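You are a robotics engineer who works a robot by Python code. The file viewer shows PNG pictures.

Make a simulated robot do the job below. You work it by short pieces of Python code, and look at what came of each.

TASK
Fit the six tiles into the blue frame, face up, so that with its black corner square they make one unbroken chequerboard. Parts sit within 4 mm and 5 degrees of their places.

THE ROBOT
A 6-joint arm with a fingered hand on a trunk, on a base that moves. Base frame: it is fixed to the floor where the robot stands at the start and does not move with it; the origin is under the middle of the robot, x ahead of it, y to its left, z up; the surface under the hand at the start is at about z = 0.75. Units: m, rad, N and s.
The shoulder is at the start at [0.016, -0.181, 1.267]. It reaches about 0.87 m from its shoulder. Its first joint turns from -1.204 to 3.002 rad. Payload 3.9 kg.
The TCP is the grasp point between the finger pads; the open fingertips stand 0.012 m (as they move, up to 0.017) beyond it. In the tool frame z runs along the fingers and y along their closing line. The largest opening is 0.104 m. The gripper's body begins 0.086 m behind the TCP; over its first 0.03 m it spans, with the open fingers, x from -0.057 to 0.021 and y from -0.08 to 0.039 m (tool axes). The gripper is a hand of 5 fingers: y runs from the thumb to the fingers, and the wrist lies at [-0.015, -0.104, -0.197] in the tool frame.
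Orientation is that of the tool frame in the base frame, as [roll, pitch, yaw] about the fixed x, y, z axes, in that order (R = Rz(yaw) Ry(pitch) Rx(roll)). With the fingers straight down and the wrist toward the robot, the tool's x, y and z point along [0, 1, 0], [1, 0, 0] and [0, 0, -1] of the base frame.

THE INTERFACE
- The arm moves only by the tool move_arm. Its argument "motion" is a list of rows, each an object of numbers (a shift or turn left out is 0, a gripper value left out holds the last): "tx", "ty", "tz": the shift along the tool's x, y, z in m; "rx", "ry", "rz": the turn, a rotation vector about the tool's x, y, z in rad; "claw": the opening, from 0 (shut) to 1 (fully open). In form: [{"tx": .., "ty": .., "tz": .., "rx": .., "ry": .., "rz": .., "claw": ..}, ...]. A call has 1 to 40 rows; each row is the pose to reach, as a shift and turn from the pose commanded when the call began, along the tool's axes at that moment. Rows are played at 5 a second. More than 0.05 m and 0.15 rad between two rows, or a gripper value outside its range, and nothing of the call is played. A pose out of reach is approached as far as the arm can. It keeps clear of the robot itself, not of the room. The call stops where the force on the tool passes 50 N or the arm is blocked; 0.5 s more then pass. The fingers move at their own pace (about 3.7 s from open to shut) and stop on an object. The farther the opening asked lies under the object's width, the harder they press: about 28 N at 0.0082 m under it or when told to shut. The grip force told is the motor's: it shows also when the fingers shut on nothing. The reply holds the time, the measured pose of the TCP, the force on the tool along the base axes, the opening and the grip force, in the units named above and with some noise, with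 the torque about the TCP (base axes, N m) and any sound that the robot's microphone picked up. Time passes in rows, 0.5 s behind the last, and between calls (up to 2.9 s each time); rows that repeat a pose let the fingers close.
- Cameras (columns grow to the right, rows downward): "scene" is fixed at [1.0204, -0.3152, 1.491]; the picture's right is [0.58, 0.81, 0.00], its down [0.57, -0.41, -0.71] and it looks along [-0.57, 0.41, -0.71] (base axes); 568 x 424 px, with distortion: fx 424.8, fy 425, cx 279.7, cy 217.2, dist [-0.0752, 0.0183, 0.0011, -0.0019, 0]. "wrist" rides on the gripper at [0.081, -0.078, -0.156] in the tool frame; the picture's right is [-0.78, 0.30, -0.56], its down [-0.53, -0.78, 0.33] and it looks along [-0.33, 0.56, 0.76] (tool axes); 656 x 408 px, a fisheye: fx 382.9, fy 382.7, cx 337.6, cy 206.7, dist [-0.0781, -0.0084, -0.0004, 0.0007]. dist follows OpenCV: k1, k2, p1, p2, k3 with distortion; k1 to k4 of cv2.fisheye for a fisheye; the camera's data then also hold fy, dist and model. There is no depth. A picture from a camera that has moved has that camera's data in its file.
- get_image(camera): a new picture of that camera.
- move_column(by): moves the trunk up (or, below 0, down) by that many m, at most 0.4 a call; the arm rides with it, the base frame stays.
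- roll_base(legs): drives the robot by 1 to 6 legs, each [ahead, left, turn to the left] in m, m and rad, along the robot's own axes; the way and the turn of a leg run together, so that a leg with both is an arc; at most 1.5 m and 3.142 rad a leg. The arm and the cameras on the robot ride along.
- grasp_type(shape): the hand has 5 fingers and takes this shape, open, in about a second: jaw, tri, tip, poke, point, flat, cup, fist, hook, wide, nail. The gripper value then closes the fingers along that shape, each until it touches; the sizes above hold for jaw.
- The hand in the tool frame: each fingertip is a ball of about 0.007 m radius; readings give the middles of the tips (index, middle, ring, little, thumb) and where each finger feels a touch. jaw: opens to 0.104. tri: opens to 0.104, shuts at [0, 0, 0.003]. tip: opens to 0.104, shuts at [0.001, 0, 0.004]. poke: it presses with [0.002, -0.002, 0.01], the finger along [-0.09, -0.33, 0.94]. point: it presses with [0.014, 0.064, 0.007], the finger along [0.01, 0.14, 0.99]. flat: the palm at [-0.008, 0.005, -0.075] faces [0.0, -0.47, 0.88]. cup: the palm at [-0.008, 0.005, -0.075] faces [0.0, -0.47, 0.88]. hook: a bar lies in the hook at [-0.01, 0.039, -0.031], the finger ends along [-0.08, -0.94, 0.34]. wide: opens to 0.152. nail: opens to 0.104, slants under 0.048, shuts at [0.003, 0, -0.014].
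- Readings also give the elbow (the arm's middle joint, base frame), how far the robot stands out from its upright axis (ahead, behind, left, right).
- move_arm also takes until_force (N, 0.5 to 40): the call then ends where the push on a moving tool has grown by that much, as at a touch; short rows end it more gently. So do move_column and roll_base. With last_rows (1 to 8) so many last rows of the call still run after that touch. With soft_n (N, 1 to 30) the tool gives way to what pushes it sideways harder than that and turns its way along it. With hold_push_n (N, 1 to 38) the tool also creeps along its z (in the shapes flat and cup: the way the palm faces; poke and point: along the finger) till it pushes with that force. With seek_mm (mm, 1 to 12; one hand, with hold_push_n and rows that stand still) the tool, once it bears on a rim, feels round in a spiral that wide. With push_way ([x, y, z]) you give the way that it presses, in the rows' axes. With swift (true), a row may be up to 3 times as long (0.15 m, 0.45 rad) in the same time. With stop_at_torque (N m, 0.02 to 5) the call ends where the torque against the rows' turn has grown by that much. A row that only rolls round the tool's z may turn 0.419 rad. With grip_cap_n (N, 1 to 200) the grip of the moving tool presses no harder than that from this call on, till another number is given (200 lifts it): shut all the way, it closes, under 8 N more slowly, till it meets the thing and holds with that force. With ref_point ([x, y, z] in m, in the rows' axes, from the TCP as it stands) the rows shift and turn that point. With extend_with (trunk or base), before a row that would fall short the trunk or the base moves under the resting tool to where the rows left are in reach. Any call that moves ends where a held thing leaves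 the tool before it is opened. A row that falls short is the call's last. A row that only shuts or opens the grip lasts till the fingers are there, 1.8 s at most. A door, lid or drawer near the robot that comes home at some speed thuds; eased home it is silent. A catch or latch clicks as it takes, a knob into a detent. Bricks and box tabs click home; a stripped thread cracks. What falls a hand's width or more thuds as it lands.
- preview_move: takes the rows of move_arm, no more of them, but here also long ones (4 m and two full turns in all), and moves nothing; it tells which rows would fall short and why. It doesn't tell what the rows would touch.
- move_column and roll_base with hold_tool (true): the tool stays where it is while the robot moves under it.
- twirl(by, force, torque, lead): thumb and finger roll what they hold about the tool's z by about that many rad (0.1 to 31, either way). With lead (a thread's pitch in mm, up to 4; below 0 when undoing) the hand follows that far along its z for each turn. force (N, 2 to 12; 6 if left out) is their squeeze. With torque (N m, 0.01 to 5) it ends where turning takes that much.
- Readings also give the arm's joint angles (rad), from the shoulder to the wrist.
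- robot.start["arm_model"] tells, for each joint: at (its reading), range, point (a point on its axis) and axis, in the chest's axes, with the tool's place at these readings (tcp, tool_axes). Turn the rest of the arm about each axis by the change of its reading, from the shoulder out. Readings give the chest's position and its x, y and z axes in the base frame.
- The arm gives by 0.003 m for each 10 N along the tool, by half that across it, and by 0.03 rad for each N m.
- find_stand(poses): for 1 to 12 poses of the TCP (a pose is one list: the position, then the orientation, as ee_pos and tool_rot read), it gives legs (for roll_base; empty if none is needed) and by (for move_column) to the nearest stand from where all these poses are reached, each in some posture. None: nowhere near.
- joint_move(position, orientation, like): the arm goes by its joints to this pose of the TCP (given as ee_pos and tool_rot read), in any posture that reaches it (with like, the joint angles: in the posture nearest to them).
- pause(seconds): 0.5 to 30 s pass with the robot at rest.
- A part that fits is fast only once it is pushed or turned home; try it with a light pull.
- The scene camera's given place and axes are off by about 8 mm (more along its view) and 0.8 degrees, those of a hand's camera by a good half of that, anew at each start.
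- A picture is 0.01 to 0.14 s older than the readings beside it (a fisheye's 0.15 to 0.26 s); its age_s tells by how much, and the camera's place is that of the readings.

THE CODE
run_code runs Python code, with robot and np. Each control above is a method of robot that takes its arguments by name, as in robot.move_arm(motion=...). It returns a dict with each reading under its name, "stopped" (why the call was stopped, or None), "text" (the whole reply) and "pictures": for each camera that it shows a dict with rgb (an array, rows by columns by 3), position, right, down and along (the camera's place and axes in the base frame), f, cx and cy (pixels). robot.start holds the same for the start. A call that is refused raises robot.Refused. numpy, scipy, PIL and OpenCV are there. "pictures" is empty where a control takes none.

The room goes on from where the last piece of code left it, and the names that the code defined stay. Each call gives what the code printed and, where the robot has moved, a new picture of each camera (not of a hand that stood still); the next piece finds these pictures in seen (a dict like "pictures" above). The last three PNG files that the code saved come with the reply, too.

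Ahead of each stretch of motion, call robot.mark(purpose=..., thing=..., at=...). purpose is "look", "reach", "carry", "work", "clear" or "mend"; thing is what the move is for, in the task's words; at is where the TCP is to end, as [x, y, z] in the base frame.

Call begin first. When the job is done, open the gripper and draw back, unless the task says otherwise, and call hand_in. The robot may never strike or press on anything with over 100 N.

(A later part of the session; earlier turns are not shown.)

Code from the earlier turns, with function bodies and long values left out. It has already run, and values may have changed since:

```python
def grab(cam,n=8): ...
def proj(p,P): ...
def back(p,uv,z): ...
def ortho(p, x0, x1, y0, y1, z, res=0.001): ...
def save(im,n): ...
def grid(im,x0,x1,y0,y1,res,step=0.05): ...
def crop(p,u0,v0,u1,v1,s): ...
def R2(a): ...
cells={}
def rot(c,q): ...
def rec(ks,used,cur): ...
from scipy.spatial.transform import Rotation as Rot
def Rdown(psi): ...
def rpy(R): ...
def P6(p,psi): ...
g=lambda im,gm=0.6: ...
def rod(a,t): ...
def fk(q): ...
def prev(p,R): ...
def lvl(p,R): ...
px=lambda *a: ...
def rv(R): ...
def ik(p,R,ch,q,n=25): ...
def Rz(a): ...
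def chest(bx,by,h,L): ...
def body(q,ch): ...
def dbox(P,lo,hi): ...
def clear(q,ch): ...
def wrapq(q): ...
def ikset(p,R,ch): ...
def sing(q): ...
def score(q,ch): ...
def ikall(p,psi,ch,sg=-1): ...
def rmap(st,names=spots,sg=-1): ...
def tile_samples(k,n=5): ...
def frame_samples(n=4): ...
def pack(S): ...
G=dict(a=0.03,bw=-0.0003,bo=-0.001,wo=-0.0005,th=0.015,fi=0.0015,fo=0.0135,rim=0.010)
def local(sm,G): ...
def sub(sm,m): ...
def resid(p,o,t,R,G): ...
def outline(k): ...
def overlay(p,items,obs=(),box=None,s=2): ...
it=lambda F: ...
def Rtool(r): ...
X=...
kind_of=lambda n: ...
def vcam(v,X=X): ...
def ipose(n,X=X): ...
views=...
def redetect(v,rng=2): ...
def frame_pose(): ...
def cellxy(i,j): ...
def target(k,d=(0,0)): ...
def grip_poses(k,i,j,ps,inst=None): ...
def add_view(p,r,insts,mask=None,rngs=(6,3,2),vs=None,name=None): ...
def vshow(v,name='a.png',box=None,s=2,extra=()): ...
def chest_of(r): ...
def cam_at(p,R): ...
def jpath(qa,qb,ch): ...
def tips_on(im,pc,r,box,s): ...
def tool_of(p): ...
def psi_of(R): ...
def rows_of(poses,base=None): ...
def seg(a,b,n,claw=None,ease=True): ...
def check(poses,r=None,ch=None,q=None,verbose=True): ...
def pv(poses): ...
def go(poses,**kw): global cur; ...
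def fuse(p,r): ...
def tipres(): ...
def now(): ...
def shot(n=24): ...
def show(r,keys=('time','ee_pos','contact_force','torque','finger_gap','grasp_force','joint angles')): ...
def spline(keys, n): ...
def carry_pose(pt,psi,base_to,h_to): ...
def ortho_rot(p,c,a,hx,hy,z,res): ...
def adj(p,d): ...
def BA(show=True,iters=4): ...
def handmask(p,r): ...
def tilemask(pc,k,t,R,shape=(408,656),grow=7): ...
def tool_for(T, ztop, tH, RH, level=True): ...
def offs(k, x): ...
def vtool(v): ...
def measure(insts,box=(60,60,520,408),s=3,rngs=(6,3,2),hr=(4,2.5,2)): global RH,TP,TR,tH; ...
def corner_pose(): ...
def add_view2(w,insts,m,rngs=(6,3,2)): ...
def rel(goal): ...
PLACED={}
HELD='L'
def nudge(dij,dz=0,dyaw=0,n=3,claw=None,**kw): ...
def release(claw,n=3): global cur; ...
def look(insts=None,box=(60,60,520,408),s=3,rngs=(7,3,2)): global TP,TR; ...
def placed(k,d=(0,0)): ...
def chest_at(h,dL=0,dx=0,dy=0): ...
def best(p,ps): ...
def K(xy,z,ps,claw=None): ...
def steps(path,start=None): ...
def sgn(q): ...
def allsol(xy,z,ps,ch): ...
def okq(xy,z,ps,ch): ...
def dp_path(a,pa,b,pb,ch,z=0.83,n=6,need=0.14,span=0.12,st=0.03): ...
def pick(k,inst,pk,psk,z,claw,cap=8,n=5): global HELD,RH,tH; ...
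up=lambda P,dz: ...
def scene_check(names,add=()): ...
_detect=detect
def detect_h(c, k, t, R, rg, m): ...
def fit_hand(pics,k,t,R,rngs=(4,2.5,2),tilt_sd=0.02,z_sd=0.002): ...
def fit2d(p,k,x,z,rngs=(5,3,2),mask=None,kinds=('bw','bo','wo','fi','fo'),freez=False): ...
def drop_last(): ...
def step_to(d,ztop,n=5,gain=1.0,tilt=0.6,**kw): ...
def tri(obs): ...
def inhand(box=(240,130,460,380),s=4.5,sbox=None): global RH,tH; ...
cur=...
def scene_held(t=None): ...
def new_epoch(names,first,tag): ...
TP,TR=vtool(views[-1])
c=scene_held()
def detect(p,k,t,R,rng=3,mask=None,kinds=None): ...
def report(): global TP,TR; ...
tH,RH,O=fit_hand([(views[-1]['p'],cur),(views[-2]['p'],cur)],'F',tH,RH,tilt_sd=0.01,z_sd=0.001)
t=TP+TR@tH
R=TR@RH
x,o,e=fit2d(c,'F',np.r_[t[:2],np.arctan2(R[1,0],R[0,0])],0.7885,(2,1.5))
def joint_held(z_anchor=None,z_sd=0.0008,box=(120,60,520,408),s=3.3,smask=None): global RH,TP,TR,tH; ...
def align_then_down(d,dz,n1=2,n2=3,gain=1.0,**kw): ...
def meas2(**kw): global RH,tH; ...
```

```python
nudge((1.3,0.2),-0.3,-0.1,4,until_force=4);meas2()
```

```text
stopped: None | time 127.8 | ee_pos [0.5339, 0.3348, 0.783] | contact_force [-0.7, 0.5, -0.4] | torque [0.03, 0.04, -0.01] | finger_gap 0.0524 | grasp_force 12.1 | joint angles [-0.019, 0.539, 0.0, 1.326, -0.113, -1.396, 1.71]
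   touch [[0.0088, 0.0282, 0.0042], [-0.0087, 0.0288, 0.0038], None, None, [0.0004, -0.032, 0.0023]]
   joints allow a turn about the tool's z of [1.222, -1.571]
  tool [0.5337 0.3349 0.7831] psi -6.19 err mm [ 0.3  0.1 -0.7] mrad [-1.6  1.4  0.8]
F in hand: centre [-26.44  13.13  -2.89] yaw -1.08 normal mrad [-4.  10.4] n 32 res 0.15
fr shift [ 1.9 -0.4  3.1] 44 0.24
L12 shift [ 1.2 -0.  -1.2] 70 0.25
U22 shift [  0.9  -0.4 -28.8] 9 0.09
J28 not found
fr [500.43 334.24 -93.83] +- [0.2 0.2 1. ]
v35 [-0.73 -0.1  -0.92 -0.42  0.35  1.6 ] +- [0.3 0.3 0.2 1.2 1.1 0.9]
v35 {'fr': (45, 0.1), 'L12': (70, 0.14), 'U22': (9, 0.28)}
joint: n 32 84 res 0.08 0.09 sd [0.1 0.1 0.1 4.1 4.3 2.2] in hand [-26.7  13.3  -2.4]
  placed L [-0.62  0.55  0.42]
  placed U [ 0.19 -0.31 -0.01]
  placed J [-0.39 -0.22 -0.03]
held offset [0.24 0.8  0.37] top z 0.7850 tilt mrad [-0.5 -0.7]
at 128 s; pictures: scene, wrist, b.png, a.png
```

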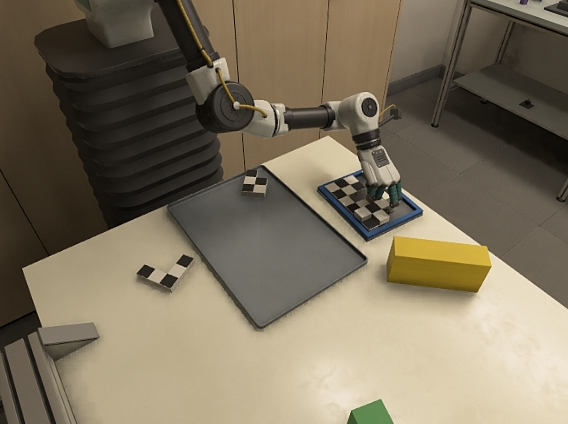

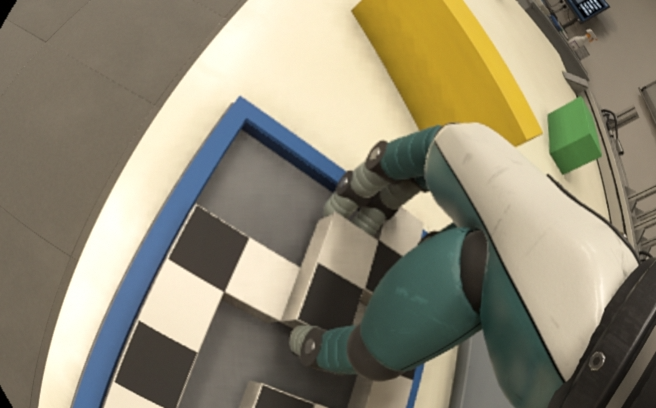

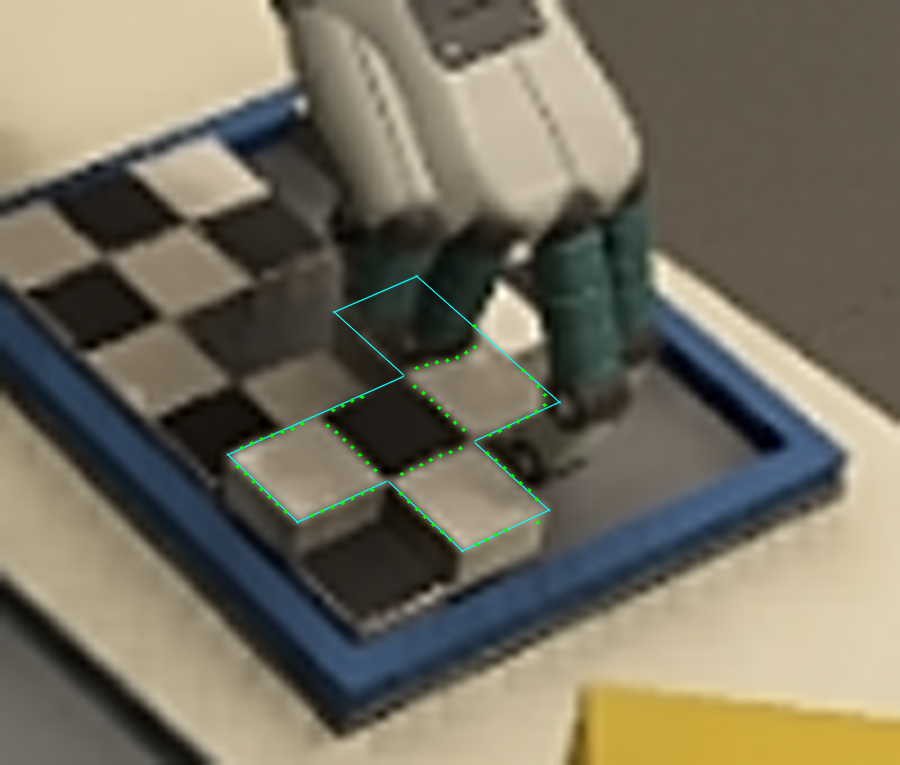

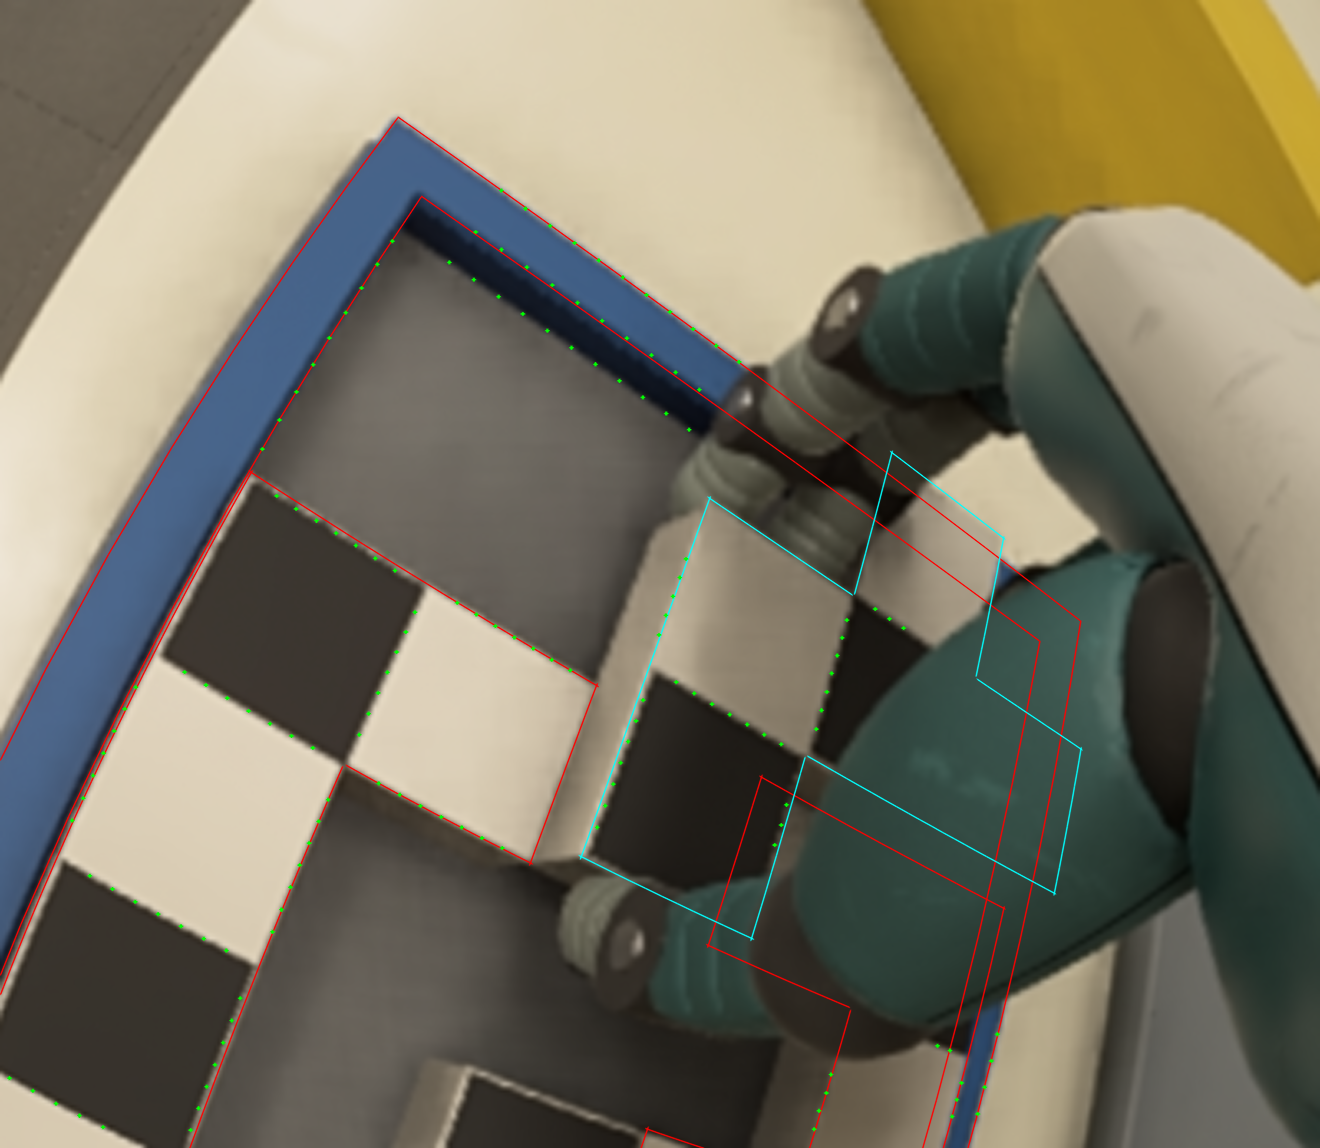

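```python
nudge((0,-0.9),-13.6,-0.3,9,until_force=4);meas2()
```

```text
stopped: None | time 130.3 | ee_pos [0.5336, 0.333, 0.7696] | contact_force [-0.1, 0.4, 1.5] | torque [-0.02, 0.06, 0.04] | finger_gap 0.0525 | grasp_force 12.0 | joint angles [-0.003, 0.517, 0.0, 1.271, -0.136, -1.358, 1.721]
   touch [[0.0083, 0.0279, 0.0042], [-0.009, 0.0283, 0.0036], None, None, [0.0007, -0.0323, 0.003]]
   joints allow a turn about the tool's z of [1.047, -1.571]
  tool [0.5328 0.3334 0.7692] psi -6.60 err mm [-0.7 -0.6 -0.3] mrad [ 2.9  1.1 -1.9]
F in hand: centre [-26.45  13.19  -2.56] yaw -0.66 normal mrad [-0.5 11.6] n 32 res 0.12
fr shift [ -0.9   0.1 -11.7] 44 0.31
L12 shift [-0.2 -0.5 -5.5] 64 0.18
U22 shift [ -1.1   0.1 -12.1] 12 0.14
J28 not found
fr [500.41 334.2  -93.96] +- [0.2 0.2 1. ]
v36 [ 0.24  0.51  0.5  -0.84 -0.02  2.51] +- [0.3 0.3 0.2 1.2 1.1 1. ]
v36 {'fr': (44, 0.18), 'L12': (64, 0.14), 'U22': (10, 0.27)}
joint: n 32 89 res 0.1 0.11 sd [0.1 0.1 0.1 4.1 4.  2.2] in hand [-26.5  13.2  -2.5]
  placed L [-0.61  0.58  0.41]
  placed U [ 0.19 -0.3  -0.02]
  placed J [-0.38 -0.21 -0.03]
held offset [ 0.15  0.02 -0.57] top z 0.7725 tilt mrad [6.6 5.6]
at 130 s; pictures: scene, wrist, b.png, a.png
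```

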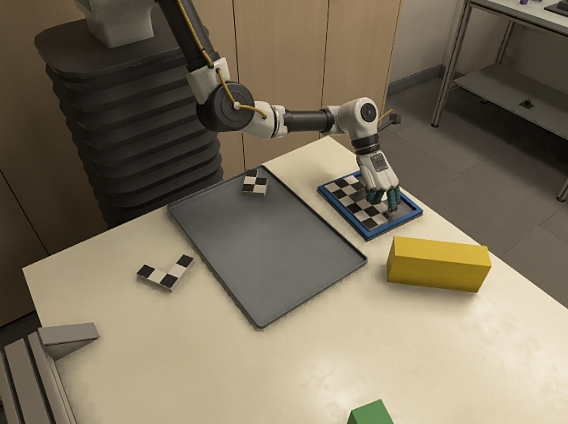

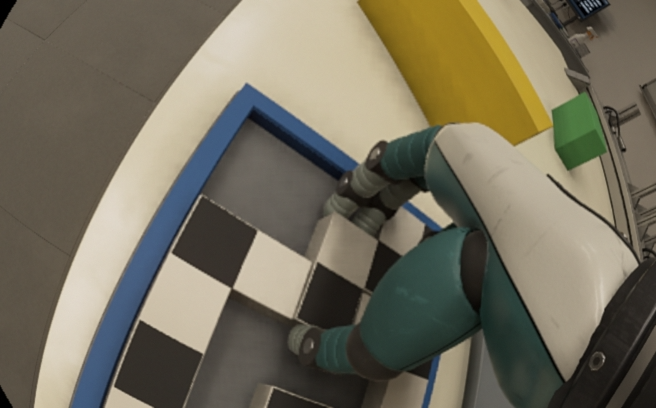

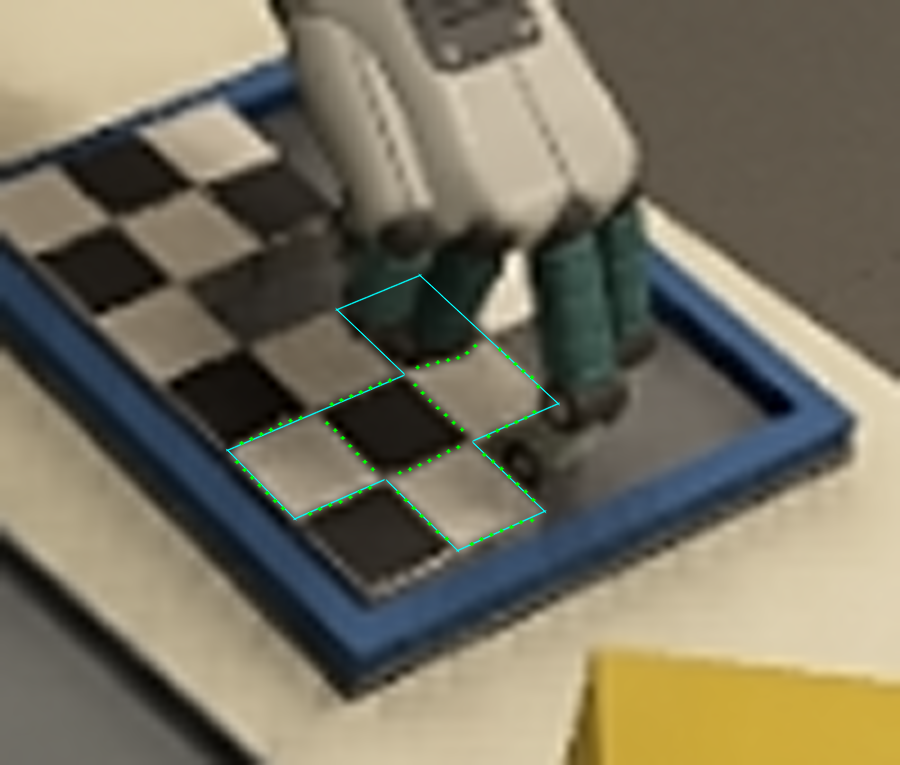

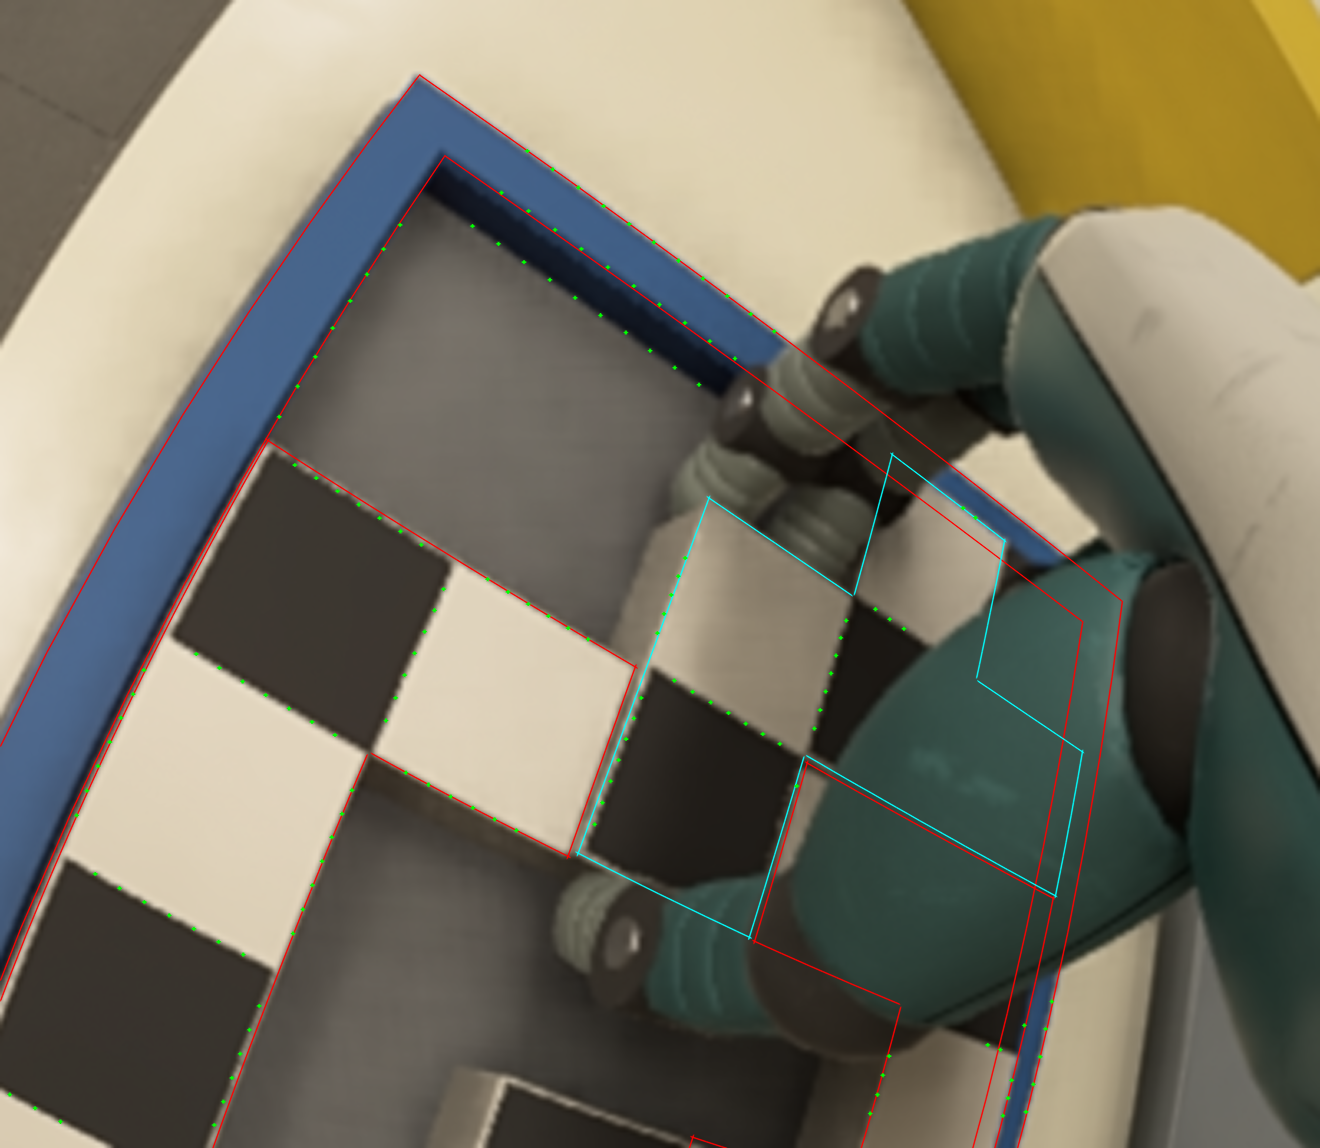

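```python
robot.mark(purpose='clear',thing='F-shaped tile',at=[0.533,0.333,0.805])
release(0.63,2);placed('F');look(box=(120,60,520,408),s=2.5)
pk,psk,plc,psp=grip_poses('P',4.5,3.15,0);p,R=now();print(pk,psk)
mid=[((0.505,0.352),24),((0.475,0.355),53),((0.44,0.352),82),((0.394,0.336),111),((0.359,0.305),140),((0.324,0.252),170),((0.295,0.194),199)]
path=spline([(p,R),(p+[0,0,0.032],R)]+[K(a,0.822,b,0.66) for a,b in mid]+[K(pk,0.81,psk,0.66),K(pk,0.788,psk,0.66)],40)
print(steps(path));q,m=check(path+[K(pk,0.77,psk)]);pv(path)
```

```text
stopped: None | time 131.8 | ee_pos [0.5332, 0.3328, 0.7691] | contact_force [0.8, 0.7, -1.0] | torque [-0.01, -0.01, -0.01] | finger_gap 0.0665 | grasp_force 0.3 | joint angles [-0.002, 0.517, 0.0, 1.269, -0.136, -1.358, 1.721]
   mean force [-0.02, 0.16, 0.47]
   joints allow a turn about the tool's z of [1.047, -1.571]
[[0.0084, 0.0403, 0.0042], [-0.0087, 0.0397, 0.0038], [-0.0251, -0.0061, -0.0567], [-0.036, -0.0073, -0.0628], [0.0009, -0.0408, 0.0029]]
fr shift [ 0.2 -0.2 -6. ] 43 0.25
L12 shift [ 0.3 -0.4 -1.3] 73 0.13
U22 shift [-0.3 -0.1 10.9] 14 0.11
J28 not found
F37 shift [ 0.6 -0.4 -3. ] 31 0.18
fr [500.41 334.16 -94.08] +- [0.2 0.2 1. ]
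v37 [-0.28  0.44  0.21 -0.46  0.89  0.97] +- [0.3 0.3 0.2 1.2 1.1 1. ]
v37 {'fr': (43, 0.14), 'L12': (73, 0.1), 'U22': (13, 0.4), 'F37': (29, 0.31)}
  placed L [-0.63  0.6   0.41]
  placed U [ 0.19 -0.28  0.01]
  placed J [-0.38 -0.2  -0.03]
  placed F [ 0.42  0.07 -0.23]
[0.28481461 0.13445545] 227.92193875711519
(np.float64(0.02), 0.1343255084182778)
model ok/table/self/limit/sing/-step [ 1.     0.108  0.091  0.205  0.067 -0.202] end q [-0.47  0.59  0.    1.96  1.06 -1.8  -2.14]
would fall short: row 29, 30, 31, 32, 33, 34, 35, 36, 37, 38, 39, 40 (row 29: joint 5 at its end (1 is at the shoulder); short by 0.006 m and 2.531 rad; another posture of the arm reaches the last pose; with extend_with the robot looks for a place from which the rows are in reach)
at 132 s; pictures: scene, wrist, a.png
```

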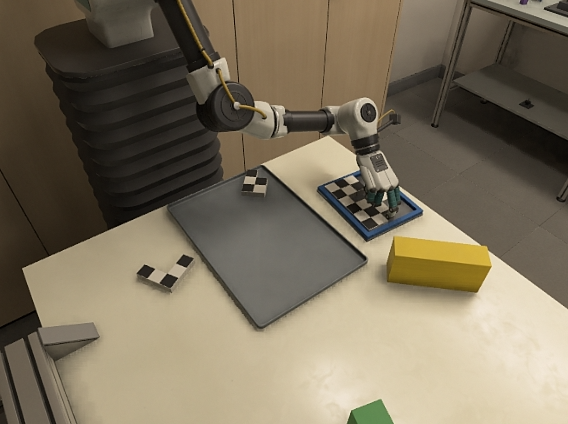

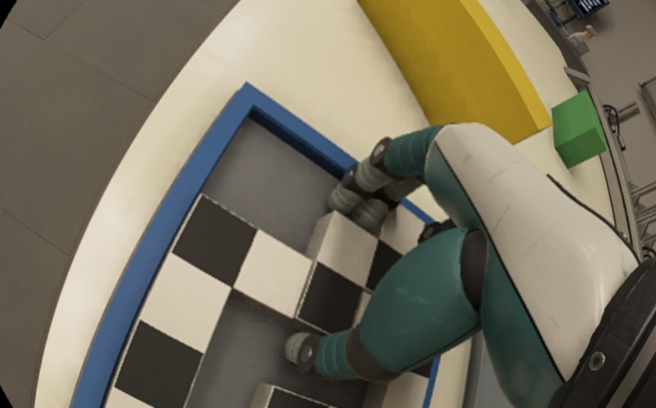

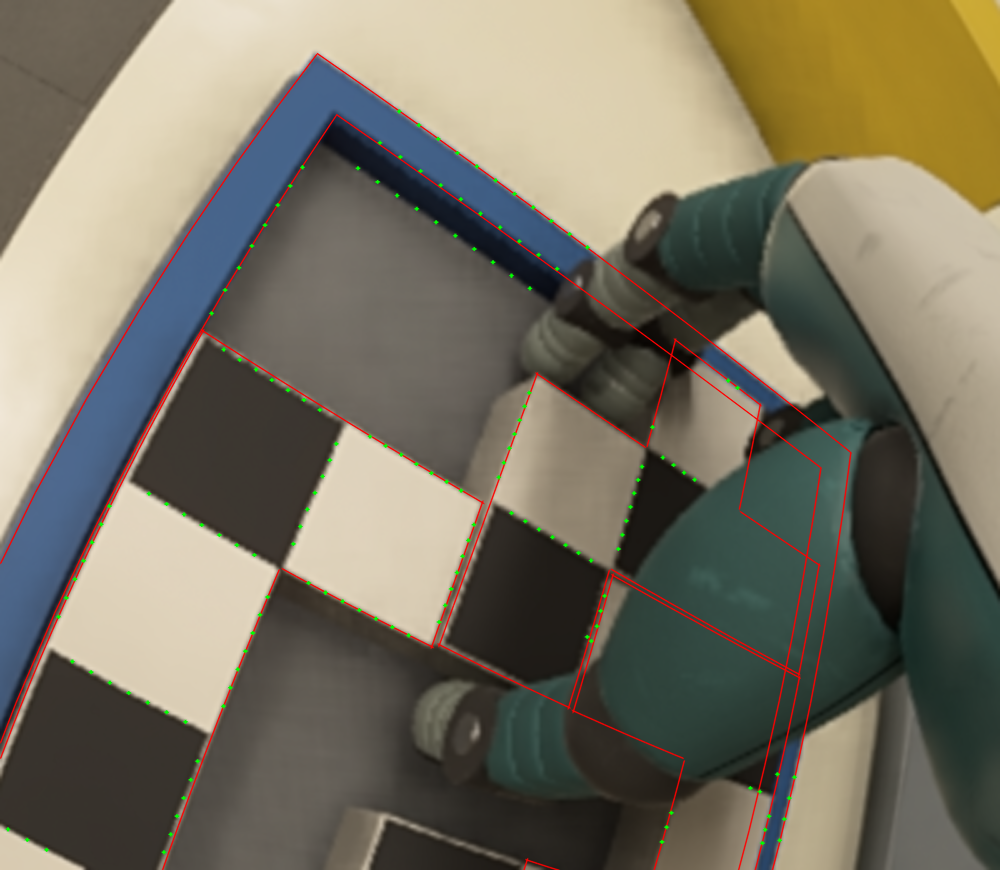

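```python
def rows_of(poses,base=None):
    p0,R0=base or now();out=[];last=np.zeros(3)
    for x in poses:
        w=Rot.from_matrix(R0.T@x[1]).as_rotvec();n=np.linalg.norm(w)
        if n>1:
            w2=w*(1-2*np.pi/n)
            if np.linalg.norm(w2-last)<np.linalg.norm(w-last): w=w2
        last=w
        d=dict(zip(('tx','ty','tz','rx','ry','rz'),map(float,np.r_[R0.T@(x[0]-p0),w])))
        if len(x)>2 and x[2] is not None: d['claw']=float(x[2])
        out.append(d)
    return out
def pv(poses):
    s=robot.preview_move(motion=rows_of(poses))['text'].split('\n')[0];print(s);return s.startswith('every')
robot.mark(purpose='reach',thing='P-shaped tile',at=[float(pk[0]),float(pk[1]),0.771])
if pv(path):
    go(path);scene_check(['P','V','fr'],add=list(PLACED.values()))
    v=look(['P'],box=(0,0,656,408),s=2.2)
    pk,psk,plc,psp=grip_poses('P',4.5,3.15,0);print(pk,psk,TP,psi_of(TR),X['ztray'])
```

```text
every row is in reach
stopped: None | time 140.2 | ee_pos [0.2854, 0.1333, 0.7879] | contact_force [0.1, -0.1, -0.2] | torque [0.0, 0.03, -0.05] | finger_gap 0.0685 | grasp_force 0.1 | joint angles [-0.492, 0.656, 0.0, 2.03, 1.126, -1.789, -2.079]
   joints allow a turn about the tool's z of [3.491, -0.175]
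  tool [0.2848 0.1335 0.7878] psi -131.97 err mm [ 0.  -0.9 -0.2] mrad [-1.4  1.   1.8]
scene P [0.3 0.2 3.4] 77 0.15
scene V [0.1 0.1 1.3] 74 0.07
scene fr [ 0.2  0.6 -4.4] 124 0.13
P shift [ 0.9  0.3 -2.3] 72 0.47
fr [500.41 334.15 -94.29] +- [0.2 0.2 1. ]
v39 [ 0.19 -0.01  1.7   0.21  0.68  0.23] +- [0.4 0.3 0.4 1.5 1.5 1.4]
v39 {'P': (73, 0.18)}
  placed L [-0.64  0.58  0.41]
  placed U [ 0.15 -0.27  0.01]
  placed J [-0.38 -0.22 -0.01]
  placed F [ 0.21  0.12 -0.61]
[0.28471578 0.13457116] 227.88506617245235 [0.28501931 0.13352932 0.78950984] -131.9607422229671 [0.76971207]
at 140 s; pictures: scene, wrist, a.png
```

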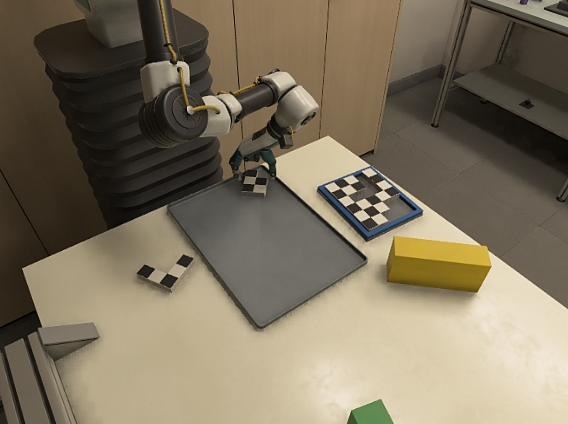

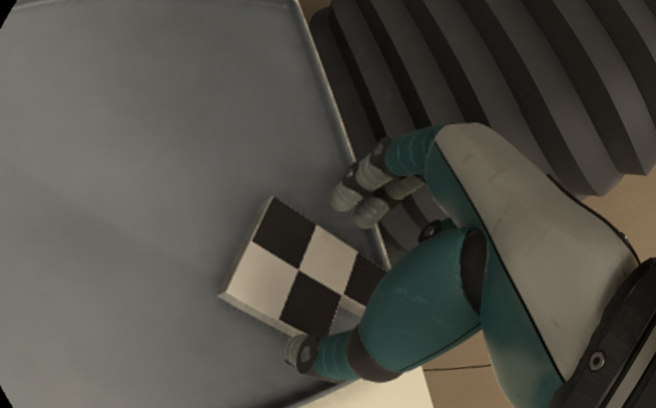

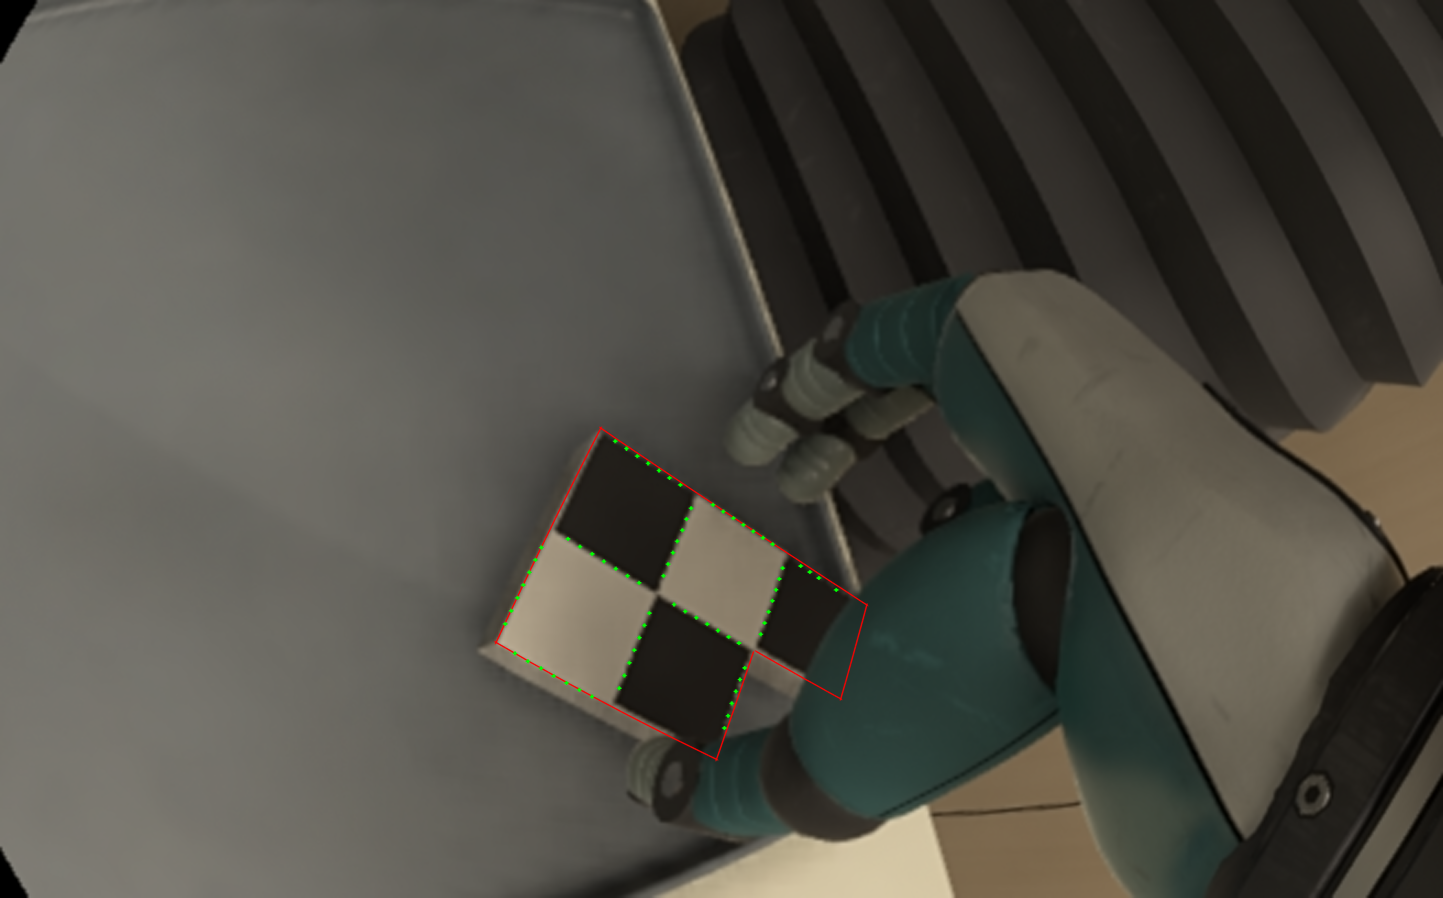

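```python
goal=rel(K(pk,X['ztray'][0]+0.001,psk)[:2]);go(seg(now(),goal,5,0.62))
v=look(['P'],box=(180,130,460,400),s=4)
print('TCP above top mm',(TP[2]-X['ztray'][0])*1000,'by readings',(now()[0][2]-X['ztray'][0])*1000,X['ztray'],TR.T@(np.r_[pk,TP[2]]-TP)*1000,cur['fingertips'])
pc=adj(v['p'],X['wrist']);x,o,e=fit2d(pc,'P',X['P'],X['ztray'][0],(3,2),v['mask'],freez=True);print('vision only',(now()[0][2]-x[3])*1000,e)
```

```text
stopped: None | time 142.2 | ee_pos [0.2853, 0.1344, 0.7686] | contact_force [-0.4, 0.7, 0.2] | torque [-0.01, -0.01, 0.02] | finger_gap 0.0651 | grasp_force 0.1 | joint angles [-0.469, 0.588, 0.0, 1.972, 1.052, -1.799, -2.136]
   joints allow a turn about the tool's z of [3.491, -0.175]
  tool [0.2848 0.1346 0.7691] psi -132.11 err mm [0.3 0.  0. ] mrad [ 6.4 -3.3  0.4]
P shift [-0.2  0.3 -2. ] 61 0.1
fr [500.41 334.16 -94.33] +- [0.2 0.2 0.9]
v40 [ 0.04 -0.24 -0.21  0.21  0.12  0.23] +- [0.3 0.3 0.4 1.4 1.5 1.4]
v40 {'P': (61, 0.09)}
  placed L [-0.64  0.58  0.41]
  placed U [ 0.15 -0.27  0.01]
  placed J [-0.38 -0.22 -0.01]
  placed F [ 0.21  0.13 -0.61]
TCP above top mm -0.8828781391730933 by readings -0.6722403639513042 [0.76972385] [-0.25982474 -0.05335218  0.00077545] [[0.0086, 0.0396, 0.0043], [-0.0091, 0.0392, 0.0031], [-0.0247, -0.0073, -0.0544], [-0.0363, -0.0082, -0.0622], [-0.0001, -0.0407, 0.0037]]
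vision only -0.8849962688848301 0.08455719801164081
at 142 s; pictures: scene, wrist, a.png
```

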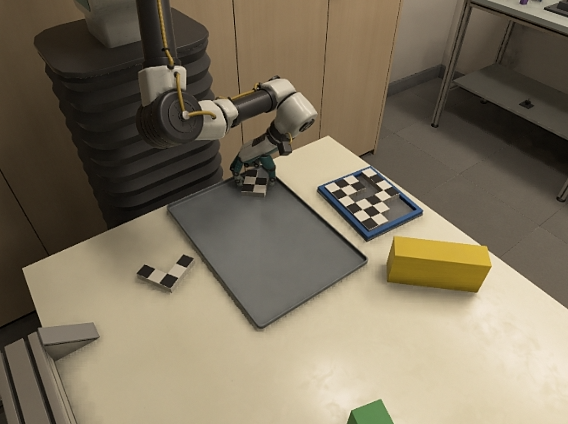

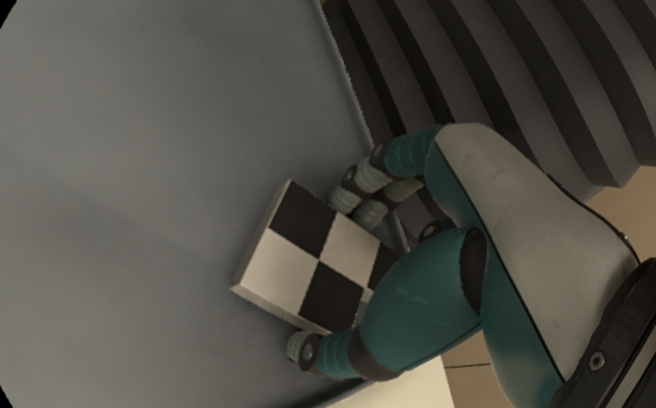

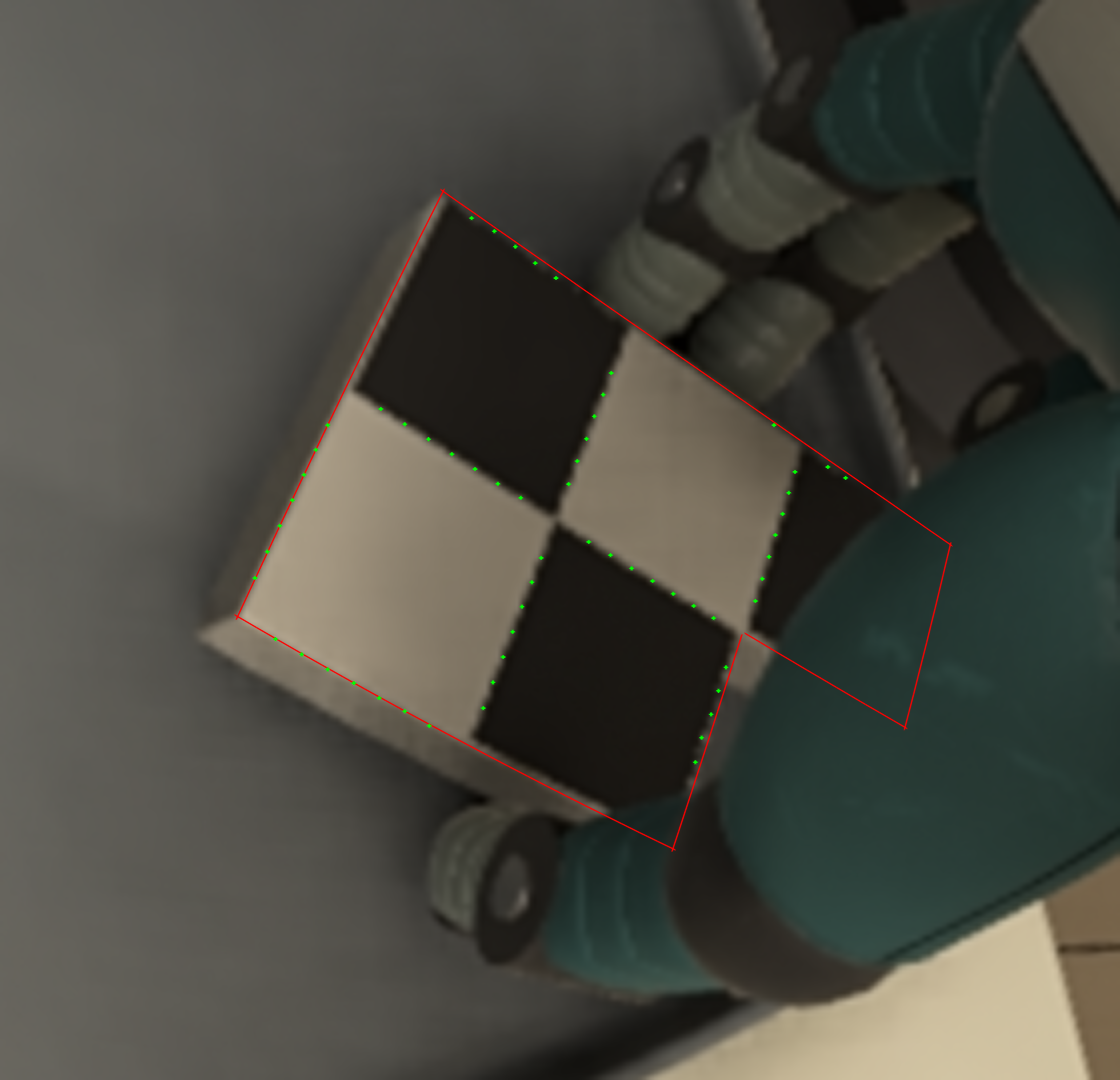

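```python
def close_here(k,inst,dz,claw,cap):
    global HELD,tH,RH
    p,R=now();g_=(p+[0,0,dz/1000],R)
    r=go([(*g_,claw),(*g_,0.0),(*g_,0.0)],grip_cap_n=cap);print(r['fingertips'])
    HELD=k;w=shot();p,R=tool_of(w);t,Rr=ipose(inst)
    tH,RH,O=fit_hand([(w,cur)],k,R.T@(t-p),R.T@Rr,(8,4,2),tilt_sd=0.01,z_sd=0.001)
    save(overlay(O[0][0],[(k,tH,RH)],[O[0][1]],(160,100,500,408),3),'a.png')
close_here('P','P',1.8,0.58,10)
```

```text
stopped: None | time 143.7 | ee_pos [0.2853, 0.1347, 0.771] | contact_force [0.7, -0.1, -0.4] | torque [-0.01, 0.03, -0.04] | finger_gap 0.0536 | grasp_force 9.9 | joint angles [-0.471, 0.593, 0.0, 1.977, 1.058, -1.798, -2.133]
   mean force [-0.04, 0.2, 0.39]
   touch [[0.0099, 0.0305, 0.0038], [-0.0085, 0.0301, 0.0042], None, None, [-0.0004, -0.0298, 0.0031]]
   joints allow a turn about the tool's z of [3.491, -0.175]
  tool [0.2849 0.1344 0.7706] psi -132.09 err mm [ 0.  -0.2 -0.2] mrad [-0.1  0.1  0.3]
[[0.0085, 0.0348, 0.0036], [-0.0077, 0.0349, 0.0036], [-0.0248, -0.0072, -0.0607], [-0.0356, -0.0079, -0.0665], [-0.0005, -0.0348, 0.003]]
P in hand: centre [ 2.11  2.92 -0.27] yaw -179.93 normal mrad [ -7.1 -13.8] n 63 res 0.09
at 144 s; pictures: scene, wrist, a.png
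```

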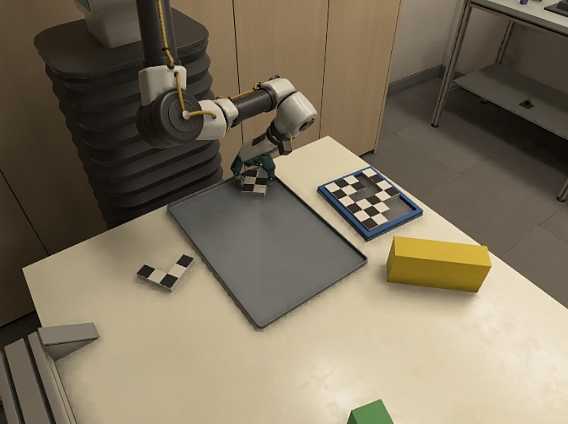

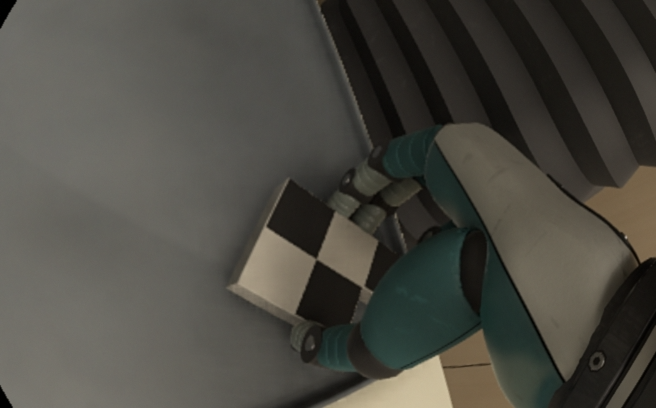

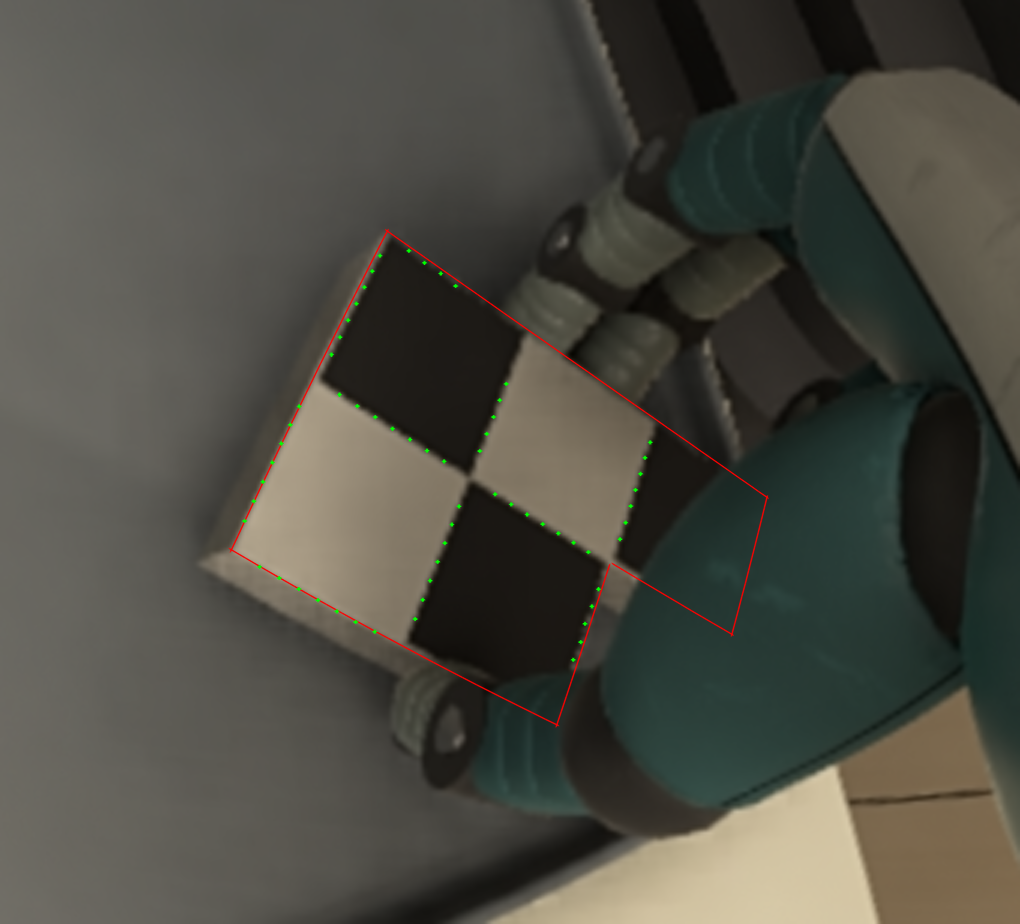

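```python
goal=tool_for(target('P',(0.0012,0.0012)),0.7935,tH,RH,False);p,R=now()
mid=[((0.292,0.194),199),((0.324,0.252),170),((0.359,0.305),140),((0.40,0.339),111),((0.452,0.36),82),((0.493,0.365),53),((0.53,0.365),24)]
path=spline([(p,R),(p+[0,0,0.03],R)]+[K(a,0.822,b) for a,b in mid]+[up(goal,0.016),goal],40)
print(steps(path));q,m=check(path)
robot.mark(purpose='carry',thing='P-shaped tile',at=[float(goal[0][0]),float(goal[0][1]),0.784])
if pv(path) and m[4]>0.04: go(path);meas2()
```

```text
(np.float64(0.02), 0.1306118099521508)
model ok/table/self/limit/sing/-step [ 1.     0.129  0.092  0.229  0.068 -0.189] end q [ 0.12  0.56  0.    1.15 -0.09 -1.31  1.63]
every row is in reach
stopped: None | time 152.9 | ee_pos [0.5656, 0.3651, 0.7906] | contact_force [0.2, 0.0, -0.1] | torque [0.01, -0.01, -0.02] | finger_gap 0.0543 | grasp_force 10.0 | joint angles [0.117, 0.564, 0.0, 1.161, -0.089, -1.321, 1.627]
   touch [[0.0092, 0.0293, 0.0034], [-0.0088, 0.0294, 0.0038], None, None, [-0.0007, -0.0303, 0.0035]]
   joints allow a turn about the tool's z of [0.873, -2.269]
  tool [0.565  0.366  0.7911] psi -5.19 err mm [ 0.2  2.6 -2.1] mrad [-1.3  3.9  2.6]
P in hand: centre [ 2.29  2.24 -0.16] yaw 179.85 normal mrad [ 6.4 -9.7] n 64 res 0.06
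fr shift [0.  0.7 8. ] 15 0.16
L12 shift [-0.4  0.2  1. ] 42 0.21
U22 shift [-1.2  0.9  6.8] 20 0.14
J28 not found
F37 shift [-1.7  0.8 49.5] 20 0.31
fr [500.41 334.2  -94.4 ] +- [0.2 0.2 0.9]
v41 [ 0.27 -0.02  0.76 -0.84 -0.09  0.76] +- [0.3 0.3 0.3 1.3 1.5 1.1]
v41 {'fr': (20, 0.86), 'L12': (42, 0.22), 'U22': (16, 0.72), 'F37': (18, 0.12)}
joint: n 64 45 res 0.07 0.06 sd [0.1 0.1 0.1 2.9 3.5 1.7] in hand [ 2.2  2.3 -0. ]
  placed L [-0.66  0.51  0.42]
  placed U [ 0.09 -0.31  0.01]
  placed J [-0.43 -0.28 -0.01]
  placed F [ 0.3  -0.02 -0.34]
held offset [0.79 3.92 0.39] top z 0.7919 tilt mrad [-4.6 11.6]
at 153 s; pictures: scene, wrist, b.png, a.png
```

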